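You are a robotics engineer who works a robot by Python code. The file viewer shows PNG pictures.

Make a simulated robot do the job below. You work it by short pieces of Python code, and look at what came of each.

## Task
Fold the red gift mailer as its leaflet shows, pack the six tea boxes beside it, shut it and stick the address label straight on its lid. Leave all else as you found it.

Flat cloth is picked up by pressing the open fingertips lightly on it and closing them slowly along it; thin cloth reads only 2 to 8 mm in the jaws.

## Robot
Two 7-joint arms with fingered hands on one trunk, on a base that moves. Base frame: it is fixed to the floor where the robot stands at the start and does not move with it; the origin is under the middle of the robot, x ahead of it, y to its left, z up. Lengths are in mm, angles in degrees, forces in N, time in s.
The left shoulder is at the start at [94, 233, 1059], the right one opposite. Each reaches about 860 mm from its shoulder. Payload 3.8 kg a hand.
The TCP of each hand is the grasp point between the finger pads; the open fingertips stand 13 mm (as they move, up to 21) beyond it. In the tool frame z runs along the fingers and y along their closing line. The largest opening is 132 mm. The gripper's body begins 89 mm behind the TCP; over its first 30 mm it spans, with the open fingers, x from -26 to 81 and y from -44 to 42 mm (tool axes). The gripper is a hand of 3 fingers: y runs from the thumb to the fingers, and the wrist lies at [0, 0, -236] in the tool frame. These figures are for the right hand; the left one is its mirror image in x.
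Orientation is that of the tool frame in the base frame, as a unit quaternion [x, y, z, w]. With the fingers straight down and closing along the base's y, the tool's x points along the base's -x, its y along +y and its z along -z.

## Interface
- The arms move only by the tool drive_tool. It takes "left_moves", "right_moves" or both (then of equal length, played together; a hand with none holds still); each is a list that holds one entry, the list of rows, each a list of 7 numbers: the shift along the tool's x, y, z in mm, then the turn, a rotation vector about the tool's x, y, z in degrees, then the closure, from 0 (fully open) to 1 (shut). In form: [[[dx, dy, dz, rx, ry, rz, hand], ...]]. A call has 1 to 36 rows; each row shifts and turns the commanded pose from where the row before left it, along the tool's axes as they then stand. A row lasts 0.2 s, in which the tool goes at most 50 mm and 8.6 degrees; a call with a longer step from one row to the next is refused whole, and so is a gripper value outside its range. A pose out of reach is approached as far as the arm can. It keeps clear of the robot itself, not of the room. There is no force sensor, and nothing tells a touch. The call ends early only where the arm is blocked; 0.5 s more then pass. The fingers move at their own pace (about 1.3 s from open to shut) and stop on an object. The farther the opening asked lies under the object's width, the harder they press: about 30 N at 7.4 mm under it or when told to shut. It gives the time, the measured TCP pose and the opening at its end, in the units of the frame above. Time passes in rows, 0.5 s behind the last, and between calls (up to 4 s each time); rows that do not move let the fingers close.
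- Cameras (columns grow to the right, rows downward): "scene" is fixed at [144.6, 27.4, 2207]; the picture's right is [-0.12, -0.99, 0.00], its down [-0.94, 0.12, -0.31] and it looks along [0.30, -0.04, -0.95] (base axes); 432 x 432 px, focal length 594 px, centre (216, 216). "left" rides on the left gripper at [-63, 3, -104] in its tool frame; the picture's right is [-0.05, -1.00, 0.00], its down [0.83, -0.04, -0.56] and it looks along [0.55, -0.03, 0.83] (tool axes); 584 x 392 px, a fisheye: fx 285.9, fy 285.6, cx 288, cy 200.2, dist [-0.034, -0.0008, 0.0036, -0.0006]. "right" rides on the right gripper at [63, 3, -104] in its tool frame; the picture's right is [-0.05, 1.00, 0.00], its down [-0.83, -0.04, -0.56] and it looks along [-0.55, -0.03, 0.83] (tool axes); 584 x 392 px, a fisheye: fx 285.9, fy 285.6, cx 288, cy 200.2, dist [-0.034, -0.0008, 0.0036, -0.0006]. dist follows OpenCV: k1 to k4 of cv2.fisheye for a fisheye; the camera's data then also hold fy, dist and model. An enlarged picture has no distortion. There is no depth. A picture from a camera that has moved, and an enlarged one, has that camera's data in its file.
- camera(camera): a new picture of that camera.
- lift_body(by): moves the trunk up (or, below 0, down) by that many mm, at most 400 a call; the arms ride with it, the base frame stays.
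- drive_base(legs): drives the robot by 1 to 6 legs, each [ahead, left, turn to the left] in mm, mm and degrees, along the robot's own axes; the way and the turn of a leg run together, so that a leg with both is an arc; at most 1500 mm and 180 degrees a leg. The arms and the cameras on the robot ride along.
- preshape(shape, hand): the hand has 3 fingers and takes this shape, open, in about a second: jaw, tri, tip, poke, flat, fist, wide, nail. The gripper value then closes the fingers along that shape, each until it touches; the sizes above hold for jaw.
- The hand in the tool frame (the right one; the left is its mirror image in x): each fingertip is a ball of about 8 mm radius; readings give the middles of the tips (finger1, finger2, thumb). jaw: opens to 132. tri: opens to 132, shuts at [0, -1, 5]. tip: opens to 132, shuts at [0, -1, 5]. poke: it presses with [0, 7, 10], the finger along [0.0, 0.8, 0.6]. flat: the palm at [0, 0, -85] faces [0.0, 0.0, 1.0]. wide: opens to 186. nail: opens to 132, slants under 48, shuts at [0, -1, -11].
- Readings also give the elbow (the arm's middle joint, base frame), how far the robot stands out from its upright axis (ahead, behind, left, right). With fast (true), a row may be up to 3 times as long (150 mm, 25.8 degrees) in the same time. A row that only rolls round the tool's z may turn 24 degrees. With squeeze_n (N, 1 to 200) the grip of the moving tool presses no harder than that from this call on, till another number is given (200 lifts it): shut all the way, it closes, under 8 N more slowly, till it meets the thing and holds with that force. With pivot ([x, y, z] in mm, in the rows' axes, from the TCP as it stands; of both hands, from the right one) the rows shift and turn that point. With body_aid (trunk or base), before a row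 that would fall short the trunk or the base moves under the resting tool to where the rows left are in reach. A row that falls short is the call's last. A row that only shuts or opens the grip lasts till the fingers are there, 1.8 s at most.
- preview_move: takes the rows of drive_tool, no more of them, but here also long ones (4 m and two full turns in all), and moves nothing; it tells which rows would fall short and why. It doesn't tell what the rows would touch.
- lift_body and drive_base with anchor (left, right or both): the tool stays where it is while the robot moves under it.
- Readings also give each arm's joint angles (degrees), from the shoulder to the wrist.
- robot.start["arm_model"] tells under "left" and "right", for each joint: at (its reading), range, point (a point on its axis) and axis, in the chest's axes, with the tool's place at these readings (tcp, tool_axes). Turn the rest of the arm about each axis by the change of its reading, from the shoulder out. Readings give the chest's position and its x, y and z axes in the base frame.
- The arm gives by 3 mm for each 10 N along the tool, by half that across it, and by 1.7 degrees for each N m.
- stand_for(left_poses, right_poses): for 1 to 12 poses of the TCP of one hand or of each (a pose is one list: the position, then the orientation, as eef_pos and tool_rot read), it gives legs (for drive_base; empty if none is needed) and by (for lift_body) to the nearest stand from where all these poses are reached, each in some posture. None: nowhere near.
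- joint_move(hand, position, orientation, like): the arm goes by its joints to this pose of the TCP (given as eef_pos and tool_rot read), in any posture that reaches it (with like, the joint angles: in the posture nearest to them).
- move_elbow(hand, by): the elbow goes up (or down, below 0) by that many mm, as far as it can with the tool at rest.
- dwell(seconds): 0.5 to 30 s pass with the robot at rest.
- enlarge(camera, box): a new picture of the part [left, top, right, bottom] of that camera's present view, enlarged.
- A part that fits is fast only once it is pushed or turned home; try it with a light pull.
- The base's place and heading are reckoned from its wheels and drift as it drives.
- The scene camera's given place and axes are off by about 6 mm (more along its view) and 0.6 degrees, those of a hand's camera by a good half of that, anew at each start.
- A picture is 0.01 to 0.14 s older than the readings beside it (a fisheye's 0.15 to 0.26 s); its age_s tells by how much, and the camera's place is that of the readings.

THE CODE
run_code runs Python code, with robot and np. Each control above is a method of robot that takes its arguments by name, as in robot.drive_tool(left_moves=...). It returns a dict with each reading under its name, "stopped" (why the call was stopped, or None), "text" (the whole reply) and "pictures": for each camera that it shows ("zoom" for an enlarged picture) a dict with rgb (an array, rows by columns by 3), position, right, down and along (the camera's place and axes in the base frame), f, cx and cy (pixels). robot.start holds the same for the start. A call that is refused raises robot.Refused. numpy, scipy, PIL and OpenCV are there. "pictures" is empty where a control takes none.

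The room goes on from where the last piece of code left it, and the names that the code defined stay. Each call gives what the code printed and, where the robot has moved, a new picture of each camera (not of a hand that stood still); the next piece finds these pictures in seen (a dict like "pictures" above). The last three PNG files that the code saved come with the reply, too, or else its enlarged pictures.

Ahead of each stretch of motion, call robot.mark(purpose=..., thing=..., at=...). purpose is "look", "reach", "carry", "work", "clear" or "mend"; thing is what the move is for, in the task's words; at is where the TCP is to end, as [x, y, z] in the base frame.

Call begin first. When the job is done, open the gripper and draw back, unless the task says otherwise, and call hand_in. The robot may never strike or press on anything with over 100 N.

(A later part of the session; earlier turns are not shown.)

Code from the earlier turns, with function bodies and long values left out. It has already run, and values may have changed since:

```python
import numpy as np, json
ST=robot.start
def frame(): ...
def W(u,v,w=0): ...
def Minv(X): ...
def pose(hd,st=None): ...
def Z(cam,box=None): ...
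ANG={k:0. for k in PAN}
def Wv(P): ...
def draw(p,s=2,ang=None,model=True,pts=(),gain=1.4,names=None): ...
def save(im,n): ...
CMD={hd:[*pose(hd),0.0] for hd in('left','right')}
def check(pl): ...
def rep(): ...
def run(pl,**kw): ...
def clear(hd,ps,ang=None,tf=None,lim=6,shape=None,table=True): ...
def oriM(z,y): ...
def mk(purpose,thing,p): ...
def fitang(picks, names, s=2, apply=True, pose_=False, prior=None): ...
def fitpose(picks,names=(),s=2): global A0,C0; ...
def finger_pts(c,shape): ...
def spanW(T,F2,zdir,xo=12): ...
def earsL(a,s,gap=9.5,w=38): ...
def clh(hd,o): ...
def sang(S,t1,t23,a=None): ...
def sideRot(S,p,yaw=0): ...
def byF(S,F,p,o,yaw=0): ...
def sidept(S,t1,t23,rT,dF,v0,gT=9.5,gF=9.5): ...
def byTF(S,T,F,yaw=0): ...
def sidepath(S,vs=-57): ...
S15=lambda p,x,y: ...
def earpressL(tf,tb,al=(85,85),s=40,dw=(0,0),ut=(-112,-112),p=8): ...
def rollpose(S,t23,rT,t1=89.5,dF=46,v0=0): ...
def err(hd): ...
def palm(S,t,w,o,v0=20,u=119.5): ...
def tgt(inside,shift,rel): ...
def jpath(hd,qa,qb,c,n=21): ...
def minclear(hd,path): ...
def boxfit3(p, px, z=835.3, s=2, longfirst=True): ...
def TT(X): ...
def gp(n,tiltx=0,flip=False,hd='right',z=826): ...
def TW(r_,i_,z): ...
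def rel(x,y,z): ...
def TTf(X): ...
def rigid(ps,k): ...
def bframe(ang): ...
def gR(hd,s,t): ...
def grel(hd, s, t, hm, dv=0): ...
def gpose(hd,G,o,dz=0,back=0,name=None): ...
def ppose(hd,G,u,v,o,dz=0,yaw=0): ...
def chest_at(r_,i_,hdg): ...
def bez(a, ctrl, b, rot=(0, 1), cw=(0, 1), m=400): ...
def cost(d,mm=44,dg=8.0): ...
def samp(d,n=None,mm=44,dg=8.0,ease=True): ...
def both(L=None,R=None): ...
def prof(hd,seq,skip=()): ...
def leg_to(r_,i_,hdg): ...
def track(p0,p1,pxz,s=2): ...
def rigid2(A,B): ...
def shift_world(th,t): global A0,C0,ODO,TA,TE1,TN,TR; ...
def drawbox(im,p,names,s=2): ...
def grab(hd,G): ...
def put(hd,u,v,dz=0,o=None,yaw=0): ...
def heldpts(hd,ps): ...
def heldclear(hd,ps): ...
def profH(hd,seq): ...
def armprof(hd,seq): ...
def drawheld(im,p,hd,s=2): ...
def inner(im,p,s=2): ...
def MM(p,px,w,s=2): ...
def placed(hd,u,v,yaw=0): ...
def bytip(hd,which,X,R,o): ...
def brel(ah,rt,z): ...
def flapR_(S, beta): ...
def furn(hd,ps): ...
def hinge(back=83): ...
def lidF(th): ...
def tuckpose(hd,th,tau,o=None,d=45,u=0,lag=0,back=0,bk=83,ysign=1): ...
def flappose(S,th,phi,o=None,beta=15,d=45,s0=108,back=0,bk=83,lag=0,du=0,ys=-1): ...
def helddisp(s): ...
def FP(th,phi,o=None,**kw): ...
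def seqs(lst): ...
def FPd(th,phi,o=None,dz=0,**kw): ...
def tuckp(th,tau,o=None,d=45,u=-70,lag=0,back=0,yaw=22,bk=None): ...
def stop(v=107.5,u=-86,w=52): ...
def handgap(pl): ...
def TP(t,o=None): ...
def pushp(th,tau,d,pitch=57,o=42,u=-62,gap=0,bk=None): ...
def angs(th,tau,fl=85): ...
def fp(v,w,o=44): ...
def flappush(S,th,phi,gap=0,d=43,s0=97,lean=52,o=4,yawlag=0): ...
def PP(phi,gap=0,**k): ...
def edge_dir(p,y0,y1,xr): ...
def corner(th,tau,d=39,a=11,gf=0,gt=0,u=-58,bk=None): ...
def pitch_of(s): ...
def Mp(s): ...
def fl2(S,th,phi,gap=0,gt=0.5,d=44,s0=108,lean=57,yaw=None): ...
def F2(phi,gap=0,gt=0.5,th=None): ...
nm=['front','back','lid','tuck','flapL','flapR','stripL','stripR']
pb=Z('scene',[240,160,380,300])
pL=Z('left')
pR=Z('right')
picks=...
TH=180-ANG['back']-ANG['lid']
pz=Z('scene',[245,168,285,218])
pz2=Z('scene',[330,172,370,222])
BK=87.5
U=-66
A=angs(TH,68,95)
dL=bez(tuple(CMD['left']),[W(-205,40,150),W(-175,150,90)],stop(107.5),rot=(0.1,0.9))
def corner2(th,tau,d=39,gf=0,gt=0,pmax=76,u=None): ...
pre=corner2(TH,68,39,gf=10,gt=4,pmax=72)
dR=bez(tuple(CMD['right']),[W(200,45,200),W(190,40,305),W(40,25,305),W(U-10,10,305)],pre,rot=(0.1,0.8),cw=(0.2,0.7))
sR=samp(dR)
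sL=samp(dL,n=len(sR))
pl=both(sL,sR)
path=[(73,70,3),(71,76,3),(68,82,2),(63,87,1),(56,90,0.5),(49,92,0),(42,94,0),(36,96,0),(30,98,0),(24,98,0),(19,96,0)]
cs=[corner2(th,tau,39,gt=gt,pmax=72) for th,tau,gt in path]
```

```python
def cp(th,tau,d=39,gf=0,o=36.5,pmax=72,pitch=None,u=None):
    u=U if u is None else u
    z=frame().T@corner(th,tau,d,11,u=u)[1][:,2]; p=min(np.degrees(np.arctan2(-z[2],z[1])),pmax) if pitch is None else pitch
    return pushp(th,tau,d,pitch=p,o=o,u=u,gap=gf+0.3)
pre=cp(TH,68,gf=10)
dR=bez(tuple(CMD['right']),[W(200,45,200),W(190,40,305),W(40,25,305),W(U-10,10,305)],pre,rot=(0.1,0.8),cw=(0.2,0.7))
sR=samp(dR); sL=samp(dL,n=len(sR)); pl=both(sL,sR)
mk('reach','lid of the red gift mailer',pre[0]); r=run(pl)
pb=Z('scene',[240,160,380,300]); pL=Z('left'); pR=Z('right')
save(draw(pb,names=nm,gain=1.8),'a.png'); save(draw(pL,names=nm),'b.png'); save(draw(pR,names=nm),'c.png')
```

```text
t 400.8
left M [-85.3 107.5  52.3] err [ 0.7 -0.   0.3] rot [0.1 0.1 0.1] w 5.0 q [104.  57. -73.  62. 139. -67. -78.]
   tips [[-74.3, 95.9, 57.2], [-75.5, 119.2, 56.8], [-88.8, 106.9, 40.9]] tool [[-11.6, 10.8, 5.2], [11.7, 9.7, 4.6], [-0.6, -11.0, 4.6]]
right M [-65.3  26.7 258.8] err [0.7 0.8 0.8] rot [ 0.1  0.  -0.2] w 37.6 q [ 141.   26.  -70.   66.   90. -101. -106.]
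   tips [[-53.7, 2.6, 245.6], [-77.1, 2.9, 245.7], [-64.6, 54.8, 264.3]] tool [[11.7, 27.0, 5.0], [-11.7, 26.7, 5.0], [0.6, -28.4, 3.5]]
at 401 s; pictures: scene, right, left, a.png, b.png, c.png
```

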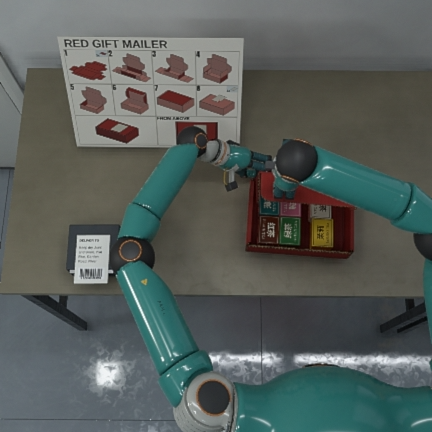

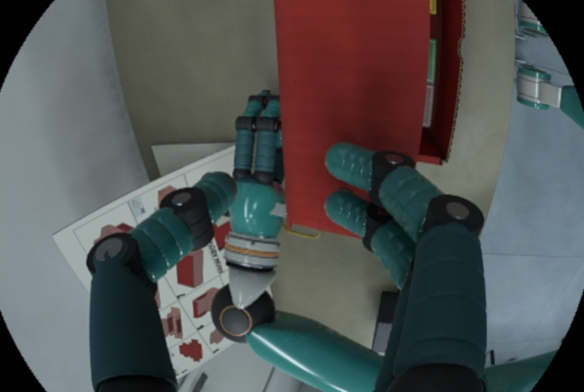

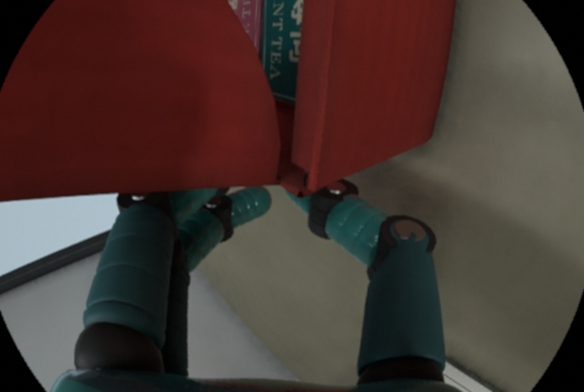

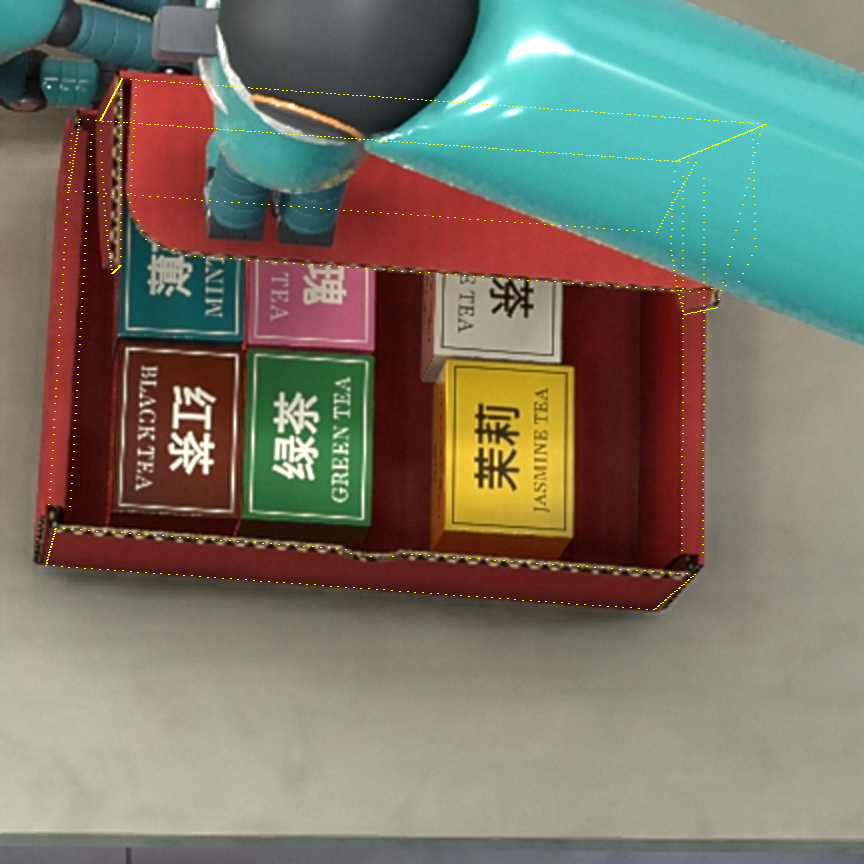

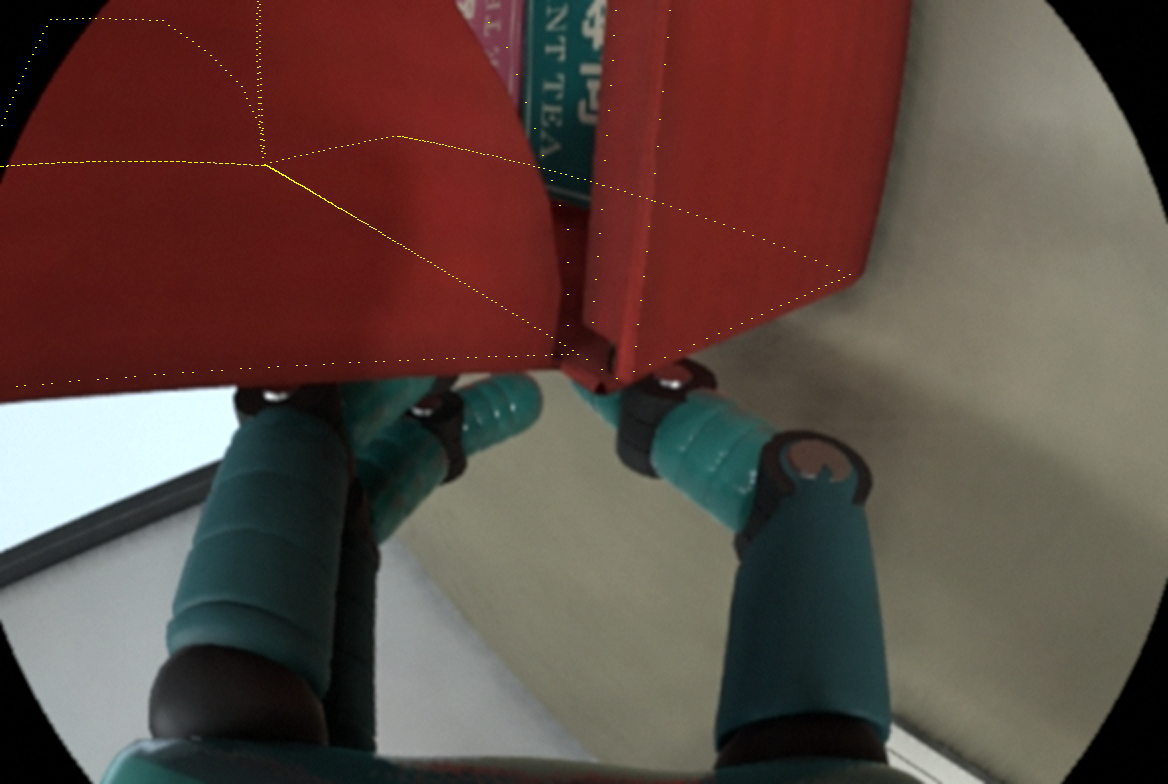

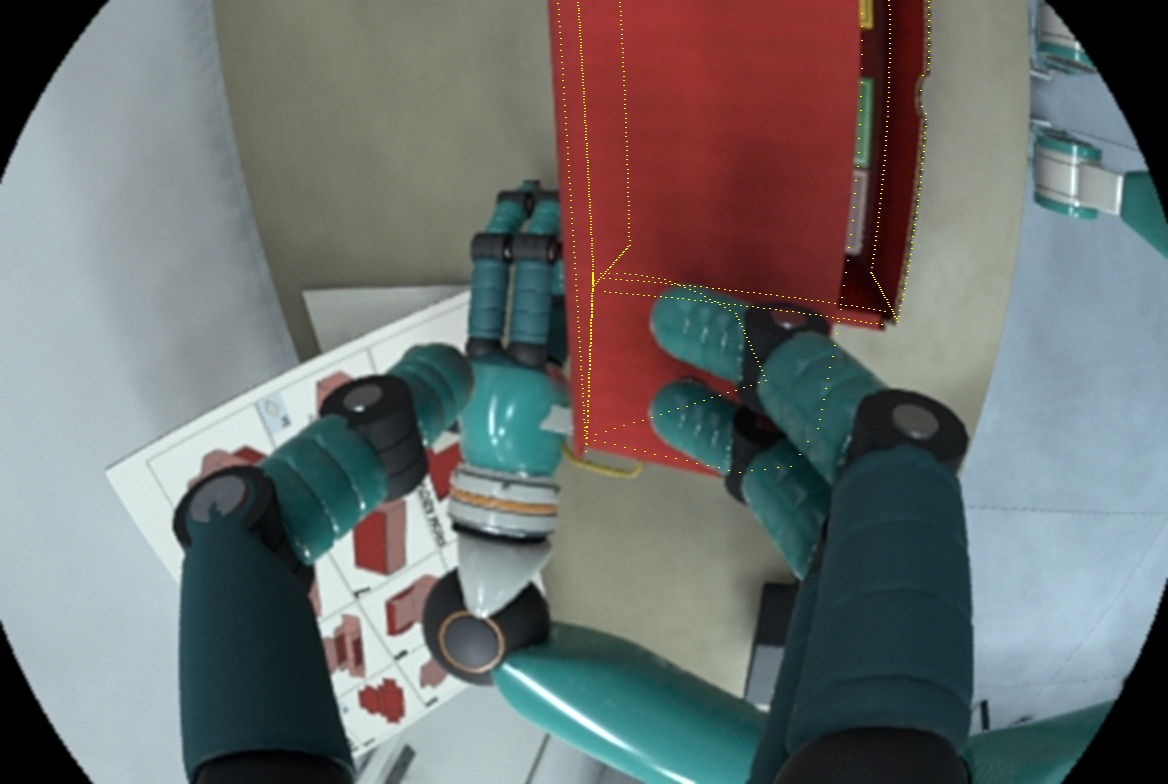

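```python
path=[(73,70),(71,76),(68,82),(64,86),(60,88),(55,90)]
cs=[cp(*x) for x in path]
mk('work','lid of the red gift mailer',cs[-1][0]); r=run({'right':cs})
def look3(th=None,tau=None,gain=1.4):
    global pb,pL,pR
    pb=Z('scene',[240,160,380,300]); pL=Z('left'); pR=Z('right')
    if th is not None: ANG.update(angs(th,tau,95))
    save(draw(pb,names=nm,gain=1.8),'a.png'); save(draw(pL,names=nm,gain=gain),'b.png'); save(draw(pR,names=nm,gain=gain),'c.png')
look3(55,90)
```

```text
t 402.4
left M [-85.6 107.3  52.4] err [ 0.4 -0.2  0.4] rot [-0.1 -0.2  0.2] w 5.0 q [103.  57. -73.  62. 139. -67. -78.]
   tips [[-74.7, 95.7, 57.4], [-75.9, 119.0, 56.9], [-89.1, 106.7, 41.0]] tool [[-11.6, 10.8, 5.2], [11.7, 9.7, 4.6], [-0.6, -11.0, 4.6]]
right M [-65.5 -20.1 199.1] err [ 0.5 -0.6  0.6] rot [ 0.1  0.2 -0.2] w 37.6 q [135.  29. -71.  84.  89. -98. -92.]
   tips [[-53.9, -44.3, 185.9], [-77.3, -43.9, 186.1], [-64.7, 8.0, 204.6]] tool [[11.7, 27.0, 5.0], [-11.7, 26.7, 5.0], [0.6, -28.4, 3.5]]
at 402 s; pictures: scene, right, a.png, b.png, c.png
```

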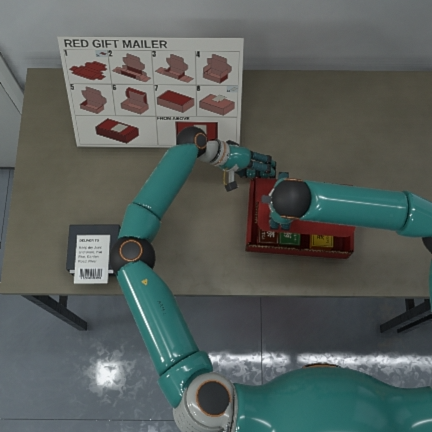

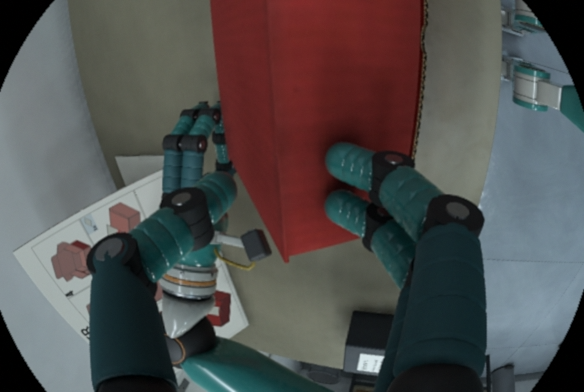

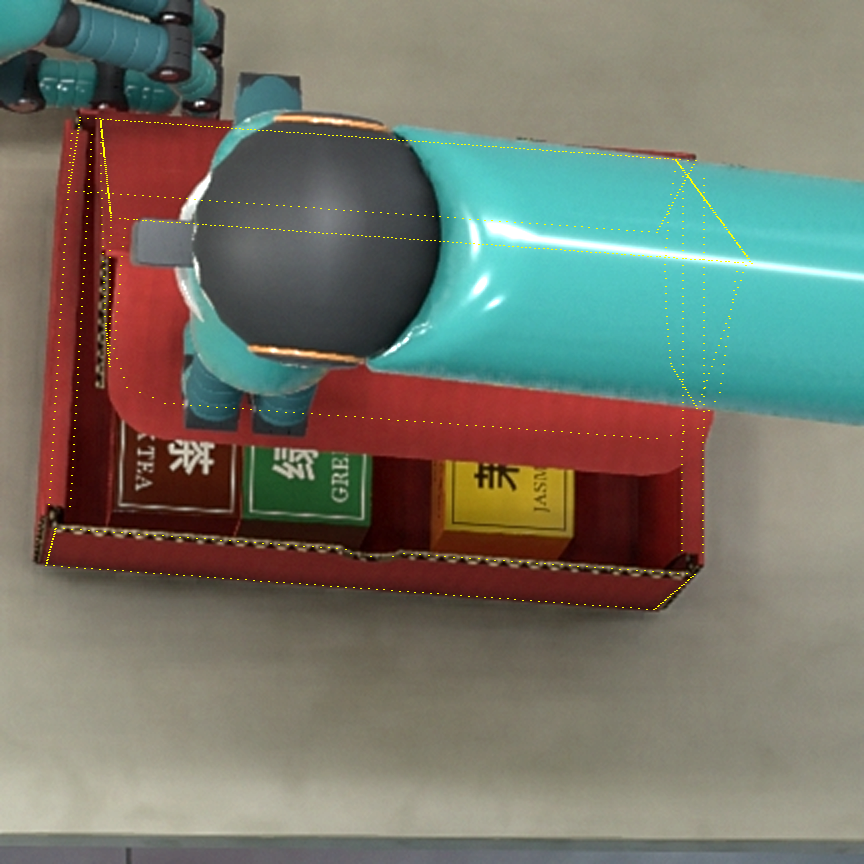

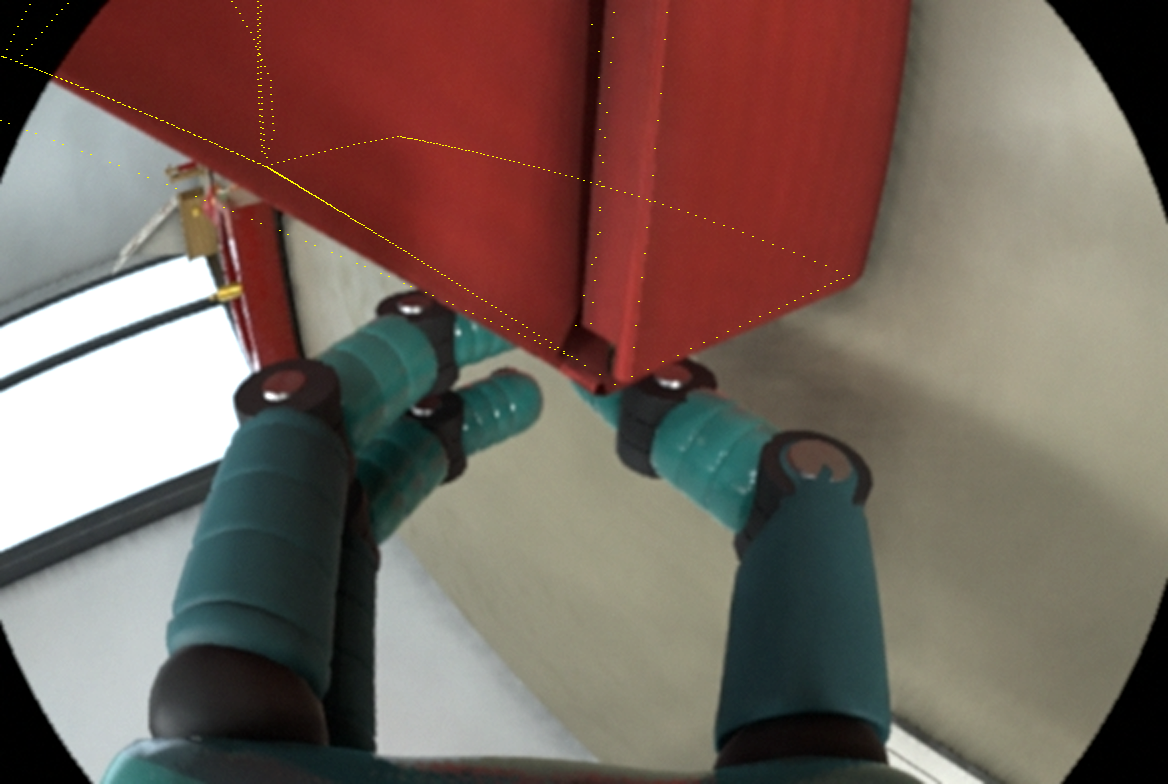

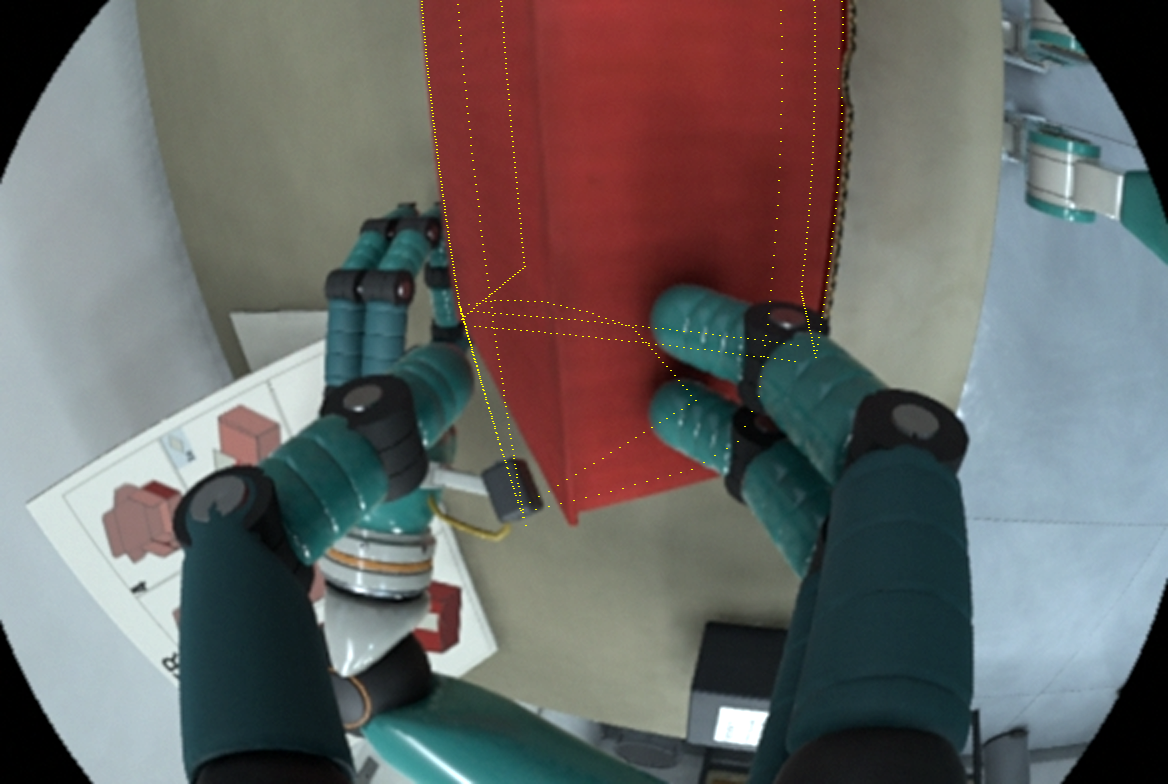

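```python
picks=[(pb,(107,253),'lid',(-113,307)),(pR,(575,521),'lid',(-113,307)),(pb,(157,434),'tuck',(-88,374)),(pb,(645,474),'tuck',(88,374)),(pb,(101,387),'flapL',(-177,277)),(pb,(80,114),'back',(-121,153))]
fitang(picks,['back','lid','tuck','flapL'])
def state():
    th=180-ANG['back']-ANG['lid']; tau=ANG['tuck']; n,s=lidF(th); t=lambda x: s*np.cos(np.radians(x))+n*np.sin(np.radians(x)); K=hinge(ANG['back'])+s*154
    T=[Minv(np.array(x)) for x in ST['right_fingertips']] if 'right_fingertips' in ST else None
    return th,tau,K,t(tau),t(tau+90),n,s
th,tau,K,t1,t2,n_,s_=state(); F=np.array([0,-44.1,186.0]); T=np.array([0,8,204.6])
print(th,tau,K,'finger d',(F-K)@t1,'off',-(F-K)@t2,'thumb a',-(T-K)@s_,'off',-(T-K)@n_); print([k for k in ST if 'right' in k])
save(draw(pb,names=nm,gain=1.8),'a.png'); save(draw(pL,names=nm),'b.png'); save(draw(pR,names=nm),'c.png')
```

```text
{'back': np.float64(87.4), 'lid': np.float64(42.7), 'tuck': np.float64(87.5), 'flapL': np.float64(93.5)} [] res [0.4 2.6 1.3 1.9 0.6 1.1]
49.867365627434616 87.51277658650065 [  0.         -15.94404624 192.1659302 ] finger d 26.060030988968997 off 12.314674671703186 thumb a 5.926832694547756 off 26.321020048127394
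['right_eef_pos', 'right_tool_rot', 'right_width', 'right_shape', 'right_fingertips', 'right_joint angles', 'right_elbow', "right joints allow a turn about the tool's z of"]
at 402 s; pictures: a.png, b.png, c.png
```

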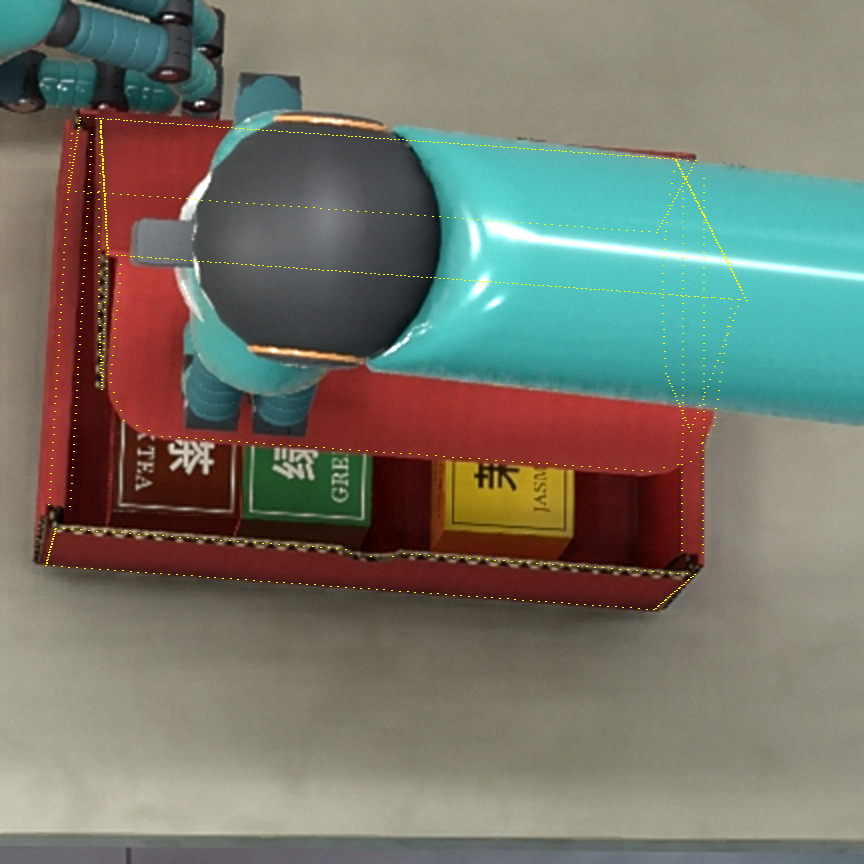

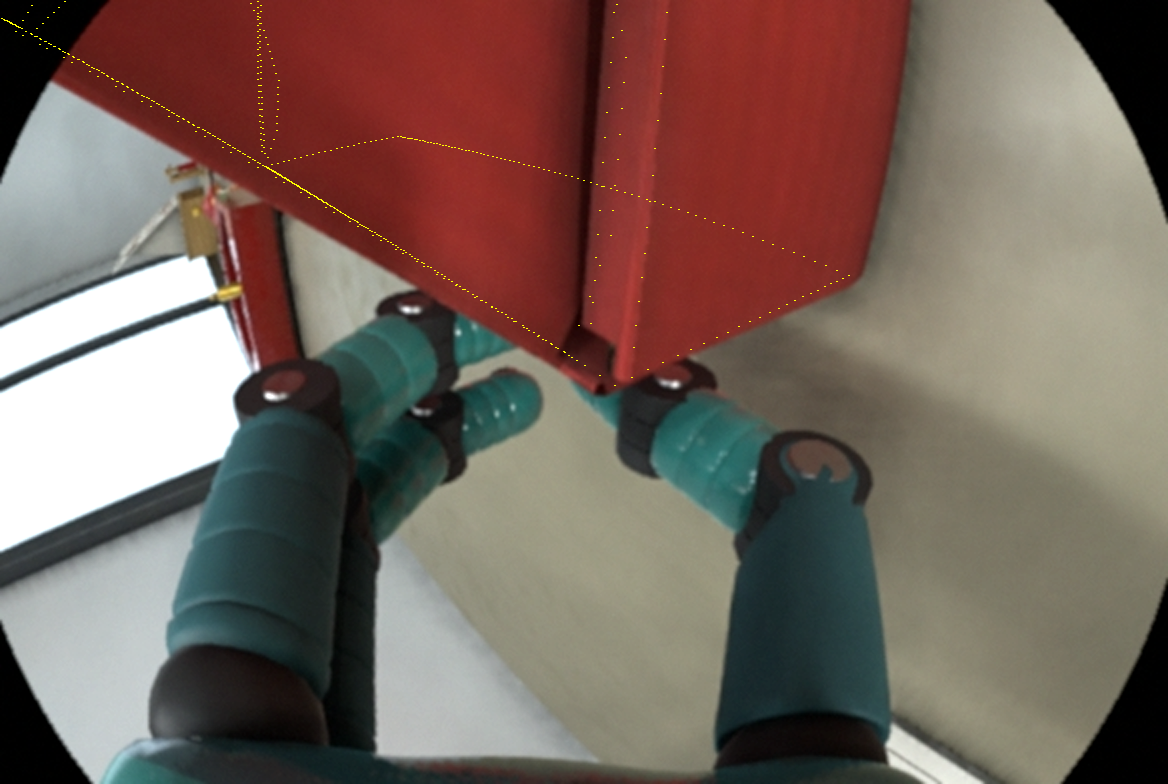

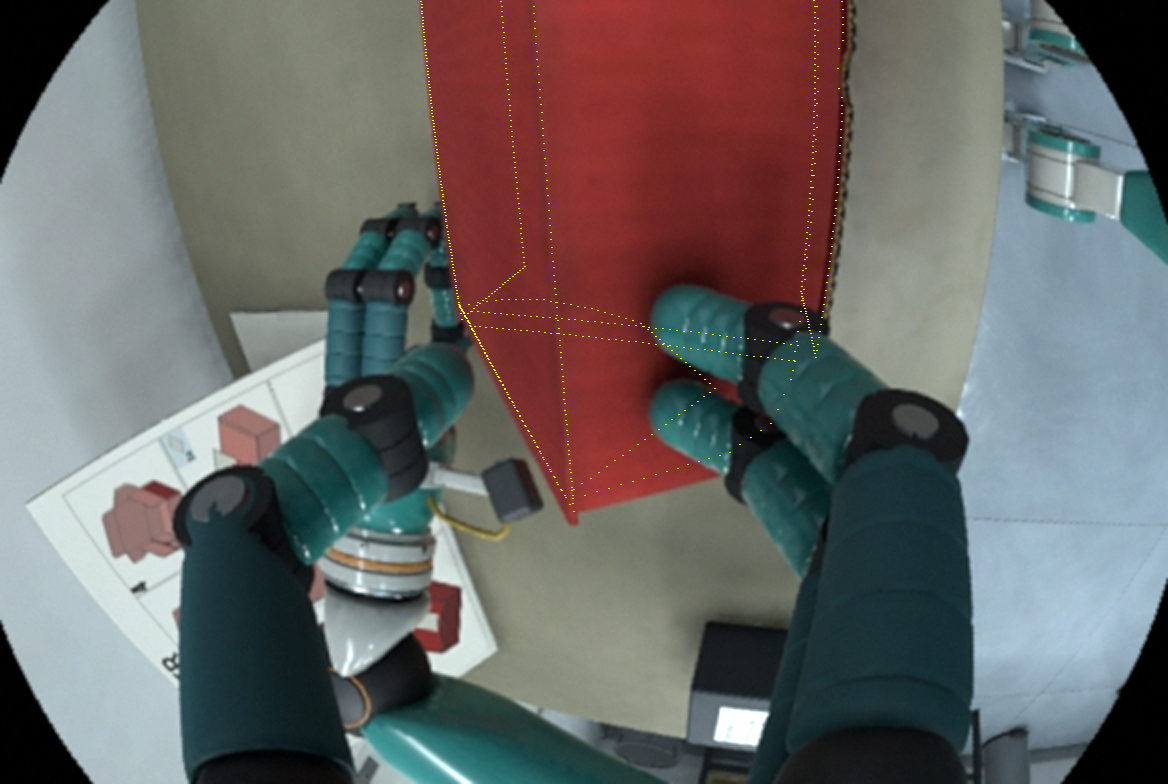

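```python
path=[(48,89,27),(45,94,27),(41,99,27),(37,102,27),(33,103,27)]
cs=[cp(th,tau,d,pitch=72) for th,tau,d in path]; check({'right':cs}); print([Minv(c[0]).round(0).tolist() for c in cs])
r=run({'right':cs}); look3(33,100)
```

```text
right 5 rows; ik err 0.0 margin 22 q [139.  31. -83.  92.  93. -87. -86.] elbow [ 233. -126.  384.]
every row is in reach
right fingertips at the last pose, as now bent (base frame): [[509.0, -167.0, 935.0], [513.0, -143.0, 935.0], [562.0, -166.0, 953.0]]
[[-66.0, -23.0, 191.0], [-66.0, -27.0, 182.0], [-66.0, -32.0, 170.0], [-66.0, -37.0, 159.0], [-66.0, -41.0, 149.0]]
t 403.9
left M [-85.7 107.4  52.6] err [ 0.3 -0.1  0.6] rot [-0.1 -0.2  0.2] w 5.0 q [103.  57. -73.  62. 139. -67. -78.]
   tips [[-74.7, 95.8, 57.6], [-76.0, 119.1, 57.1], [-89.2, 106.8, 41.2]] tool [[-11.6, 10.8, 5.2], [11.7, 9.7, 4.6], [-0.6, -11.0, 4.6]]
right M [-66.2 -40.6 149.2] err [-0.2  0.4  0.4] rot [ 0.   0.2 -0.2] w 37.8 q [131.  29. -72.  92.  86. -96. -86.]
   tips [[-54.4, -65.1, 135.3], [-78.0, -64.5, 136.2], [-65.5, -12.6, 154.7]] tool [[11.9, 27.5, 5.6], [-11.7, 26.7, 5.0], [0.6, -28.4, 3.5]]
at 404 s; pictures: scene, right, a.png, b.png, c.png
```

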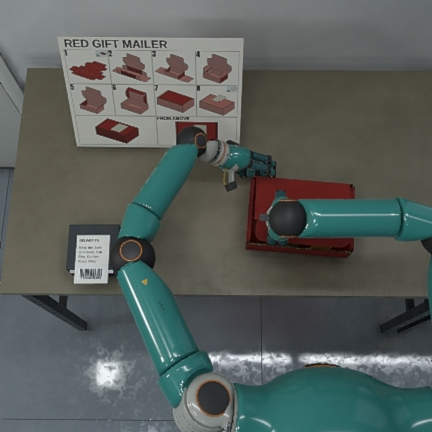

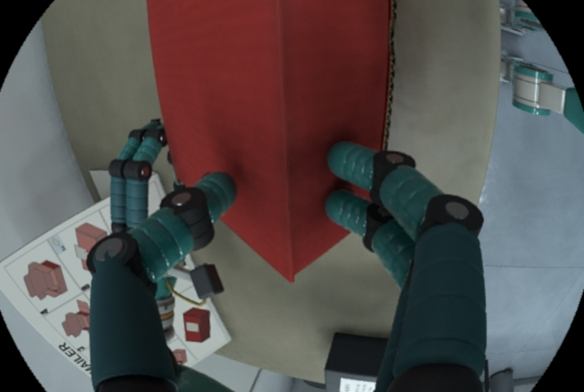

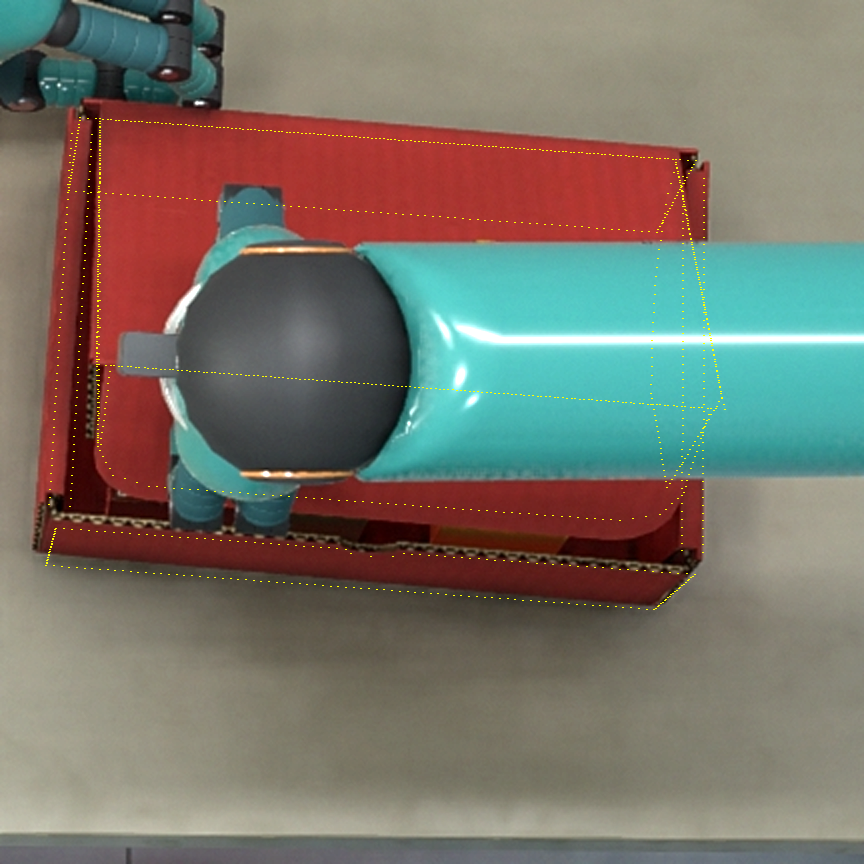

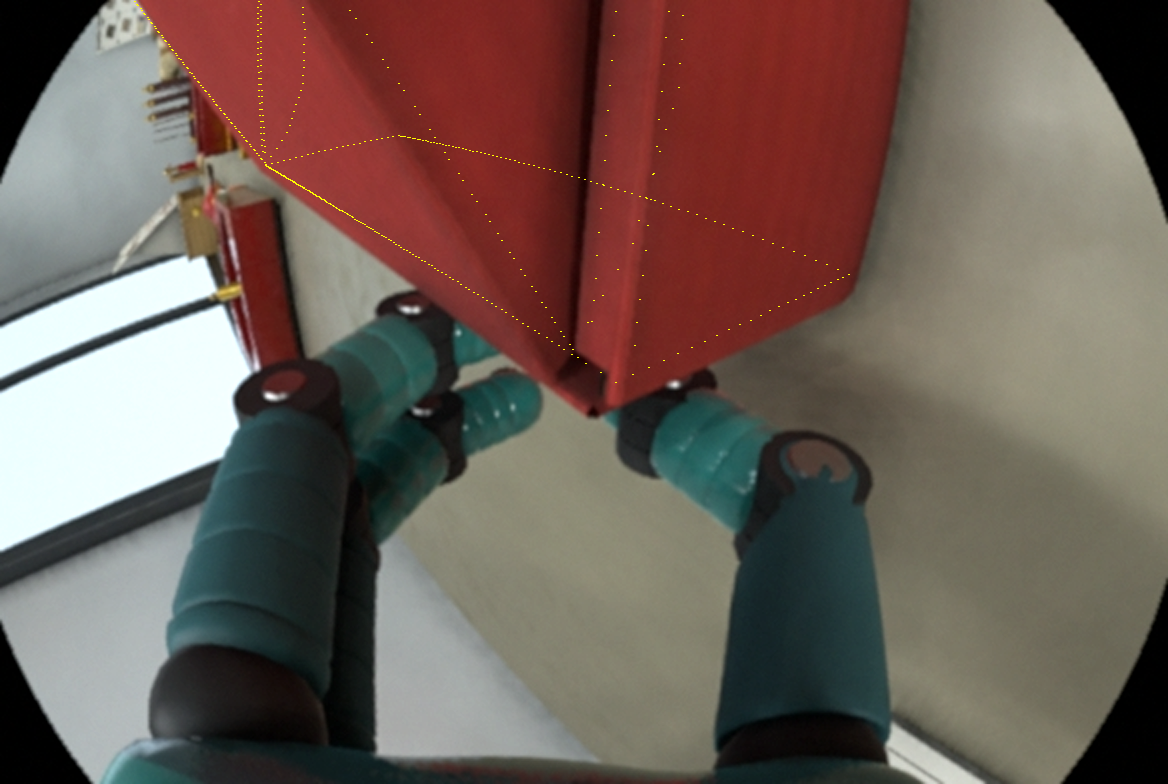

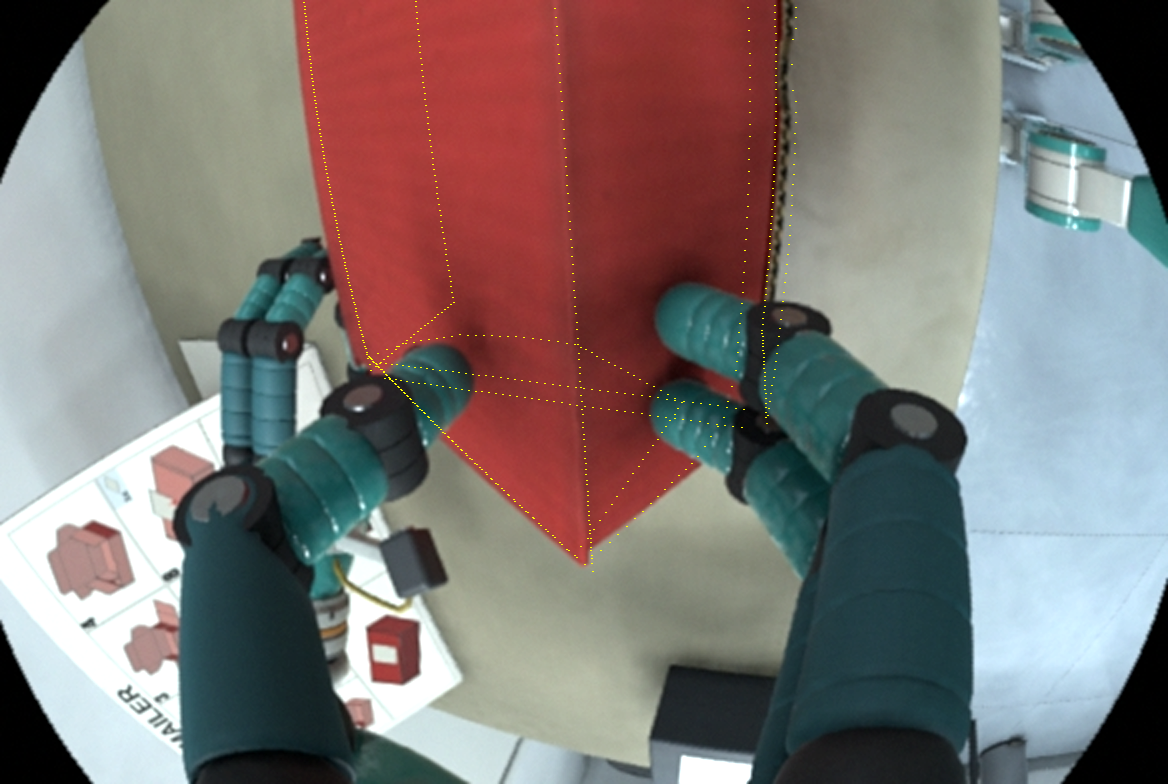

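```python
picks=[(pb,(691,572),'front',(121,-153)),(pb,(42,551),'front',(-121,-80)),(pb,(657,605),'front',(121,-80)),(pb,(54,516),'front',(-121,-153)),(pb,(82,102),'back',(-121,153)),(pb,(697,153),'back',(121,153)),
(pb,(95,363),'lid',(-113,307)),(pR,(586,563),'lid',(-113,307)),(pb,(146,498),'tuck',(-88,374)),(pb,(622,539),'tuck',(88,374)),(pL,(592,412),'back',(-121,153))]
fitpose(picks,['back','lid','tuck','front'])
def st2():
    th,tau,K,t1,t2,n_,s_=state(); T3=[Minv(np.array(x)) for x in (ST['right_fingertips'].values() if isinstance(ST['right_fingertips'],dict) else ST['right_fingertips'])]
    H=hinge(ANG['back']); tip=K+t1*67-t2*1.5; fw=np.array([0,-80-73*np.cos(np.radians(ANG['front']))+1.5,74.5])
    print('th',round(th,1),'tau',round(tau,1),'K',K.round(1),'finger d/off',[(round((F-K)@t1,1),round(-(F-K)@t2,1)) for F in T3[:2]],'thumb a/off',round(-(T3[2]-K)@s_,1),round(-(T3[2]-K)@n_,1),'tip',tip.round(1),'r tip',np.linalg.norm(tip-H).round(1),'r wall',np.linalg.norm(fw-H).round(1))
st2(); rep()
save(draw(pb,names=nm,gain=1.8),'a.png'); save(draw(pL,names=nm),'b.png'); save(draw(pR,names=nm),'c.png')
```

```text
{'back': np.float64(87.2), 'lid': np.float64(61.5), 'tuck': np.float64(90.7), 'front': np.float64(85.5)} [ 0.6  3.6 -0.7] res [0.7 1.3 2.  0.5 1.2 0.9 1.4 1.5 0.4 1.7 1.7]
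C0 [ 564.4 -233. ] A0 -11.82 edge [-202.5 -183.7 -165. ]
th 31.3 tau 90.7 K [  0.  -48.  154.4] finger d/off [(np.float64(1094.7), np.float64(-12.8)), (np.float64(1106.9), np.float64(6.7))] thumb a/off 27.8 -1096.1 tip [  0.  -83.4  97.5] r tip 168.6 r wall 167.9
left M [-87.5 102.7  52.6] err [ 0.3 -0.1  0.6] rot [-0.1 -0.2  0.2] w 5.0 q [103.  57. -73.  62. 139. -67. -78.]
   tips [[-76.4, 91.3, 57.6], [-77.9, 114.6, 57.1], [-91.0, 102.0, 41.2]] tool [[-11.6, 10.8, 5.2], [11.7, 9.7, 4.6], [-0.6, -11.0, 4.6]]
right M [-66.3 -45.1 149.2] err [-0.2  0.3  0.4] rot [ 0.   0.2 -0.2] w 37.8 q [131.  29. -72.  92.  86. -96. -86.]
   tips [[-54.2, -69.4, 135.3], [-77.8, -69.0, 136.2], [-65.9, -17.0, 154.7]] tool [[11.9, 27.5, 5.6], [-11.7, 26.7, 5.0], [0.6, -28.4, 3.5]]
at 404 s; pictures: a.png, b.png, c.png
```

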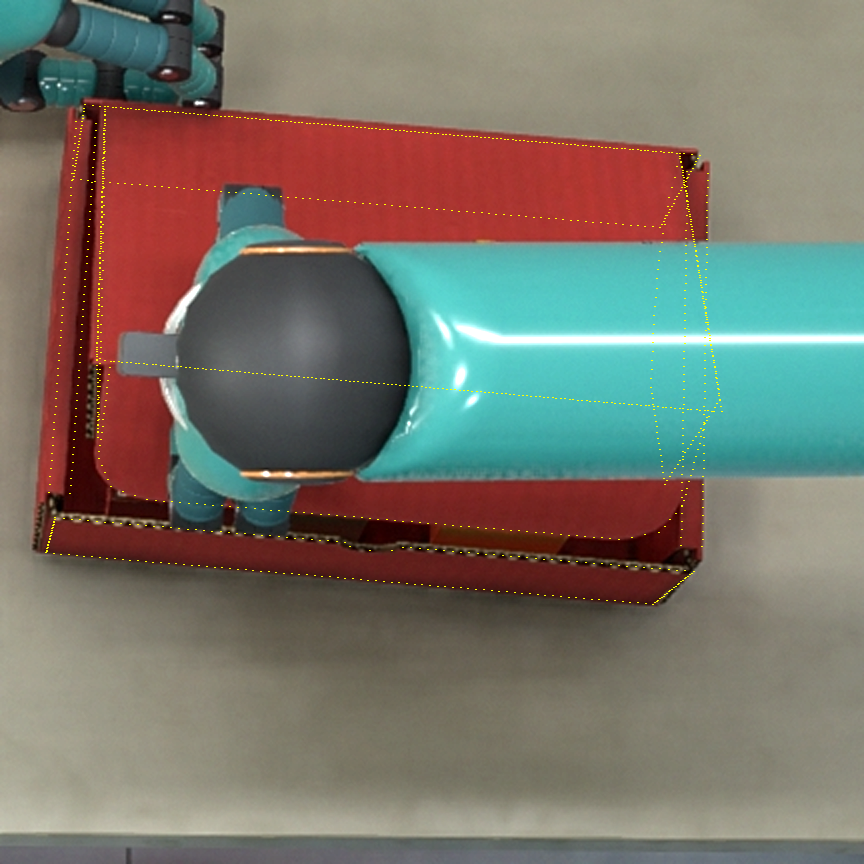

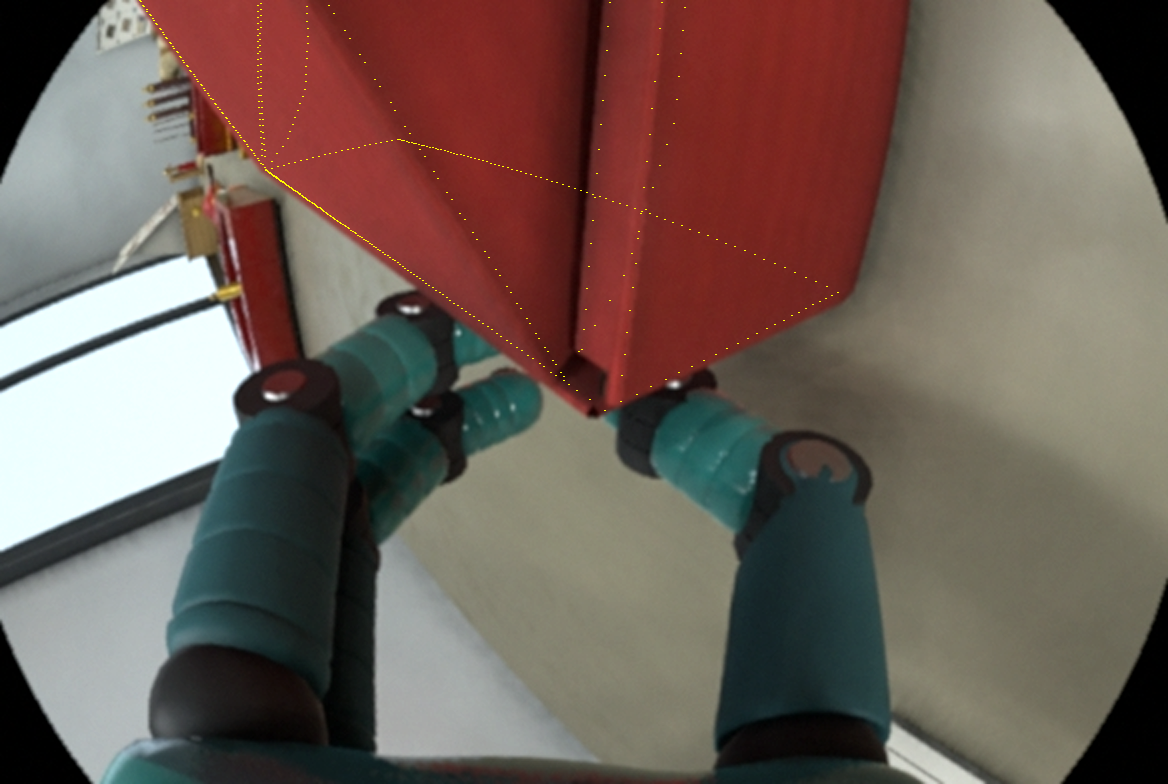

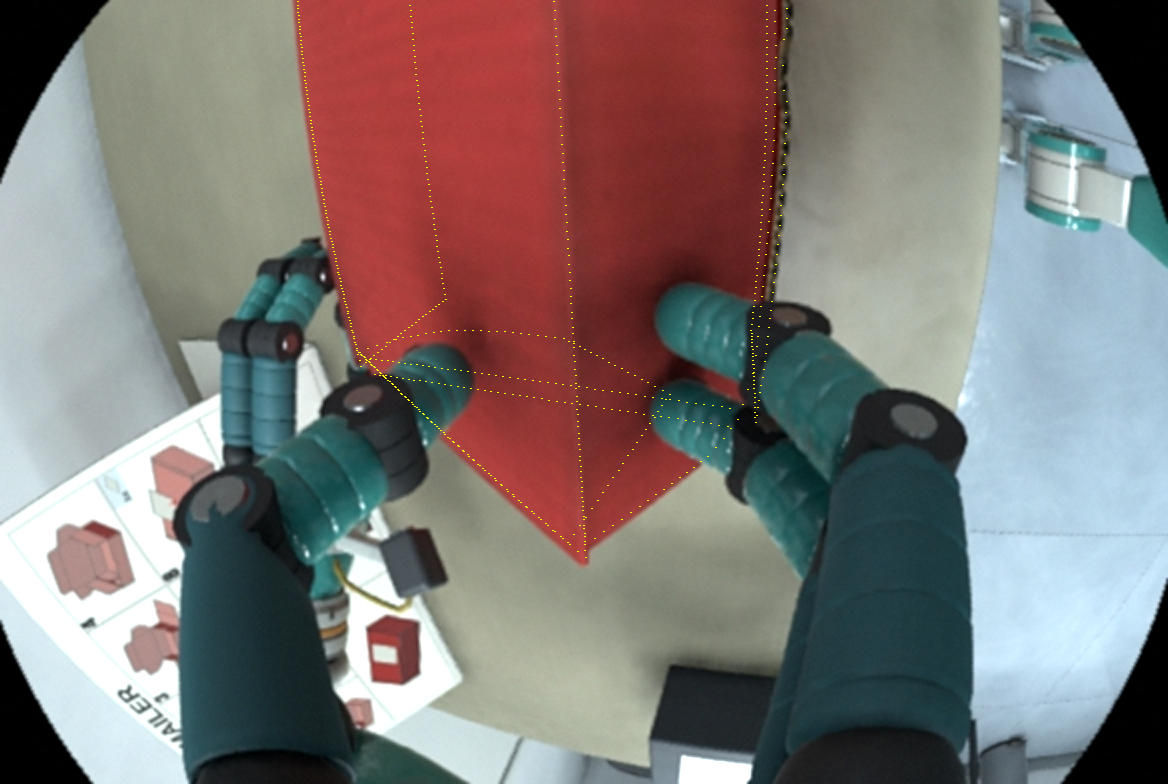

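```python
def tipsM(hd):
    p,R=pose(hd); ft=ST[hd+'_fingertips']; ft=list(ft.values()) if isinstance(ft,dict) else ft
    return [Minv(p+R@np.array(x)) for x in ft]
def st2():
    th,tau,K,t1,t2,n_,s_=state(); T3=tipsM('right')
    H=hinge(ANG['back']); tip=K+t1*67-t2*1.5; fw=np.array([0,-80-73*np.cos(np.radians(ANG['front']))+1.5,74.5])
    print('th',round(th,1),'tau',round(tau,1),'K',K.round(1),'finger d/off',np.round([((F-K)@t1,-(F-K)@t2) for F in T3[:2]],1).tolist(),'thumb a/off',round(-(T3[2]-K)@s_,1),round(-(T3[2]-K)@n_,1),'tip',tip.round(1),'r tip',np.linalg.norm(tip-H).round(1),'r wall',np.linalg.norm(fw-H).round(1))
st2(); BK=87.0
cs=[cp(31,97,27.5,pitch=72),cp(30,103,27.5,pitch=71)]; print([Minv(c[0]).round(1).tolist() for c in cs])
r=run({'right':cs}); look3(30,101)
```

```text
th 31.3 tau 90.7 K [  0.  -48.  154.4] finger d/off [[27.3, 8.7], [26.4, 8.8]] thumb a/off 26.4 16.3 tip [  0.  -83.4  97.5] r tip 168.6 r wall 167.9
[[-66.0, -44.9, 145.1], [-66.0, -43.8, 140.9]]
t 404.8
left M [-87.  103.3  52.3] err [0.8 0.5 0.3] rot [-0.1 -0.2  0.3] w 5.5 q [103.  57. -74.  62. 140. -67. -78.]
   tips [[-75.9, 91.9, 57.3], [-77.5, 115.2, 56.8], [-90.5, 102.6, 40.9]] tool [[-11.6, 10.8, 5.2], [11.7, 9.7, 4.6], [-0.6, -11.0, 4.6]]
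right M [-65.8 -45.2 141.7] err [ 0.2 -1.4  0.8] rot [-0.3  0.4 -0.3] w 38.0 q [132.  30. -75.  93.  86. -94. -84.]
   tips [[-54.7, -69.5, 128.4], [-77.8, -68.8, 128.5], [-65.1, -17.2, 147.5]] tool [[11.4, 27.2, 4.8], [-11.7, 26.7, 5.0], [0.6, -28.4, 3.5]]
at 405 s; pictures: scene, right, a.png, b.png, c.png
```

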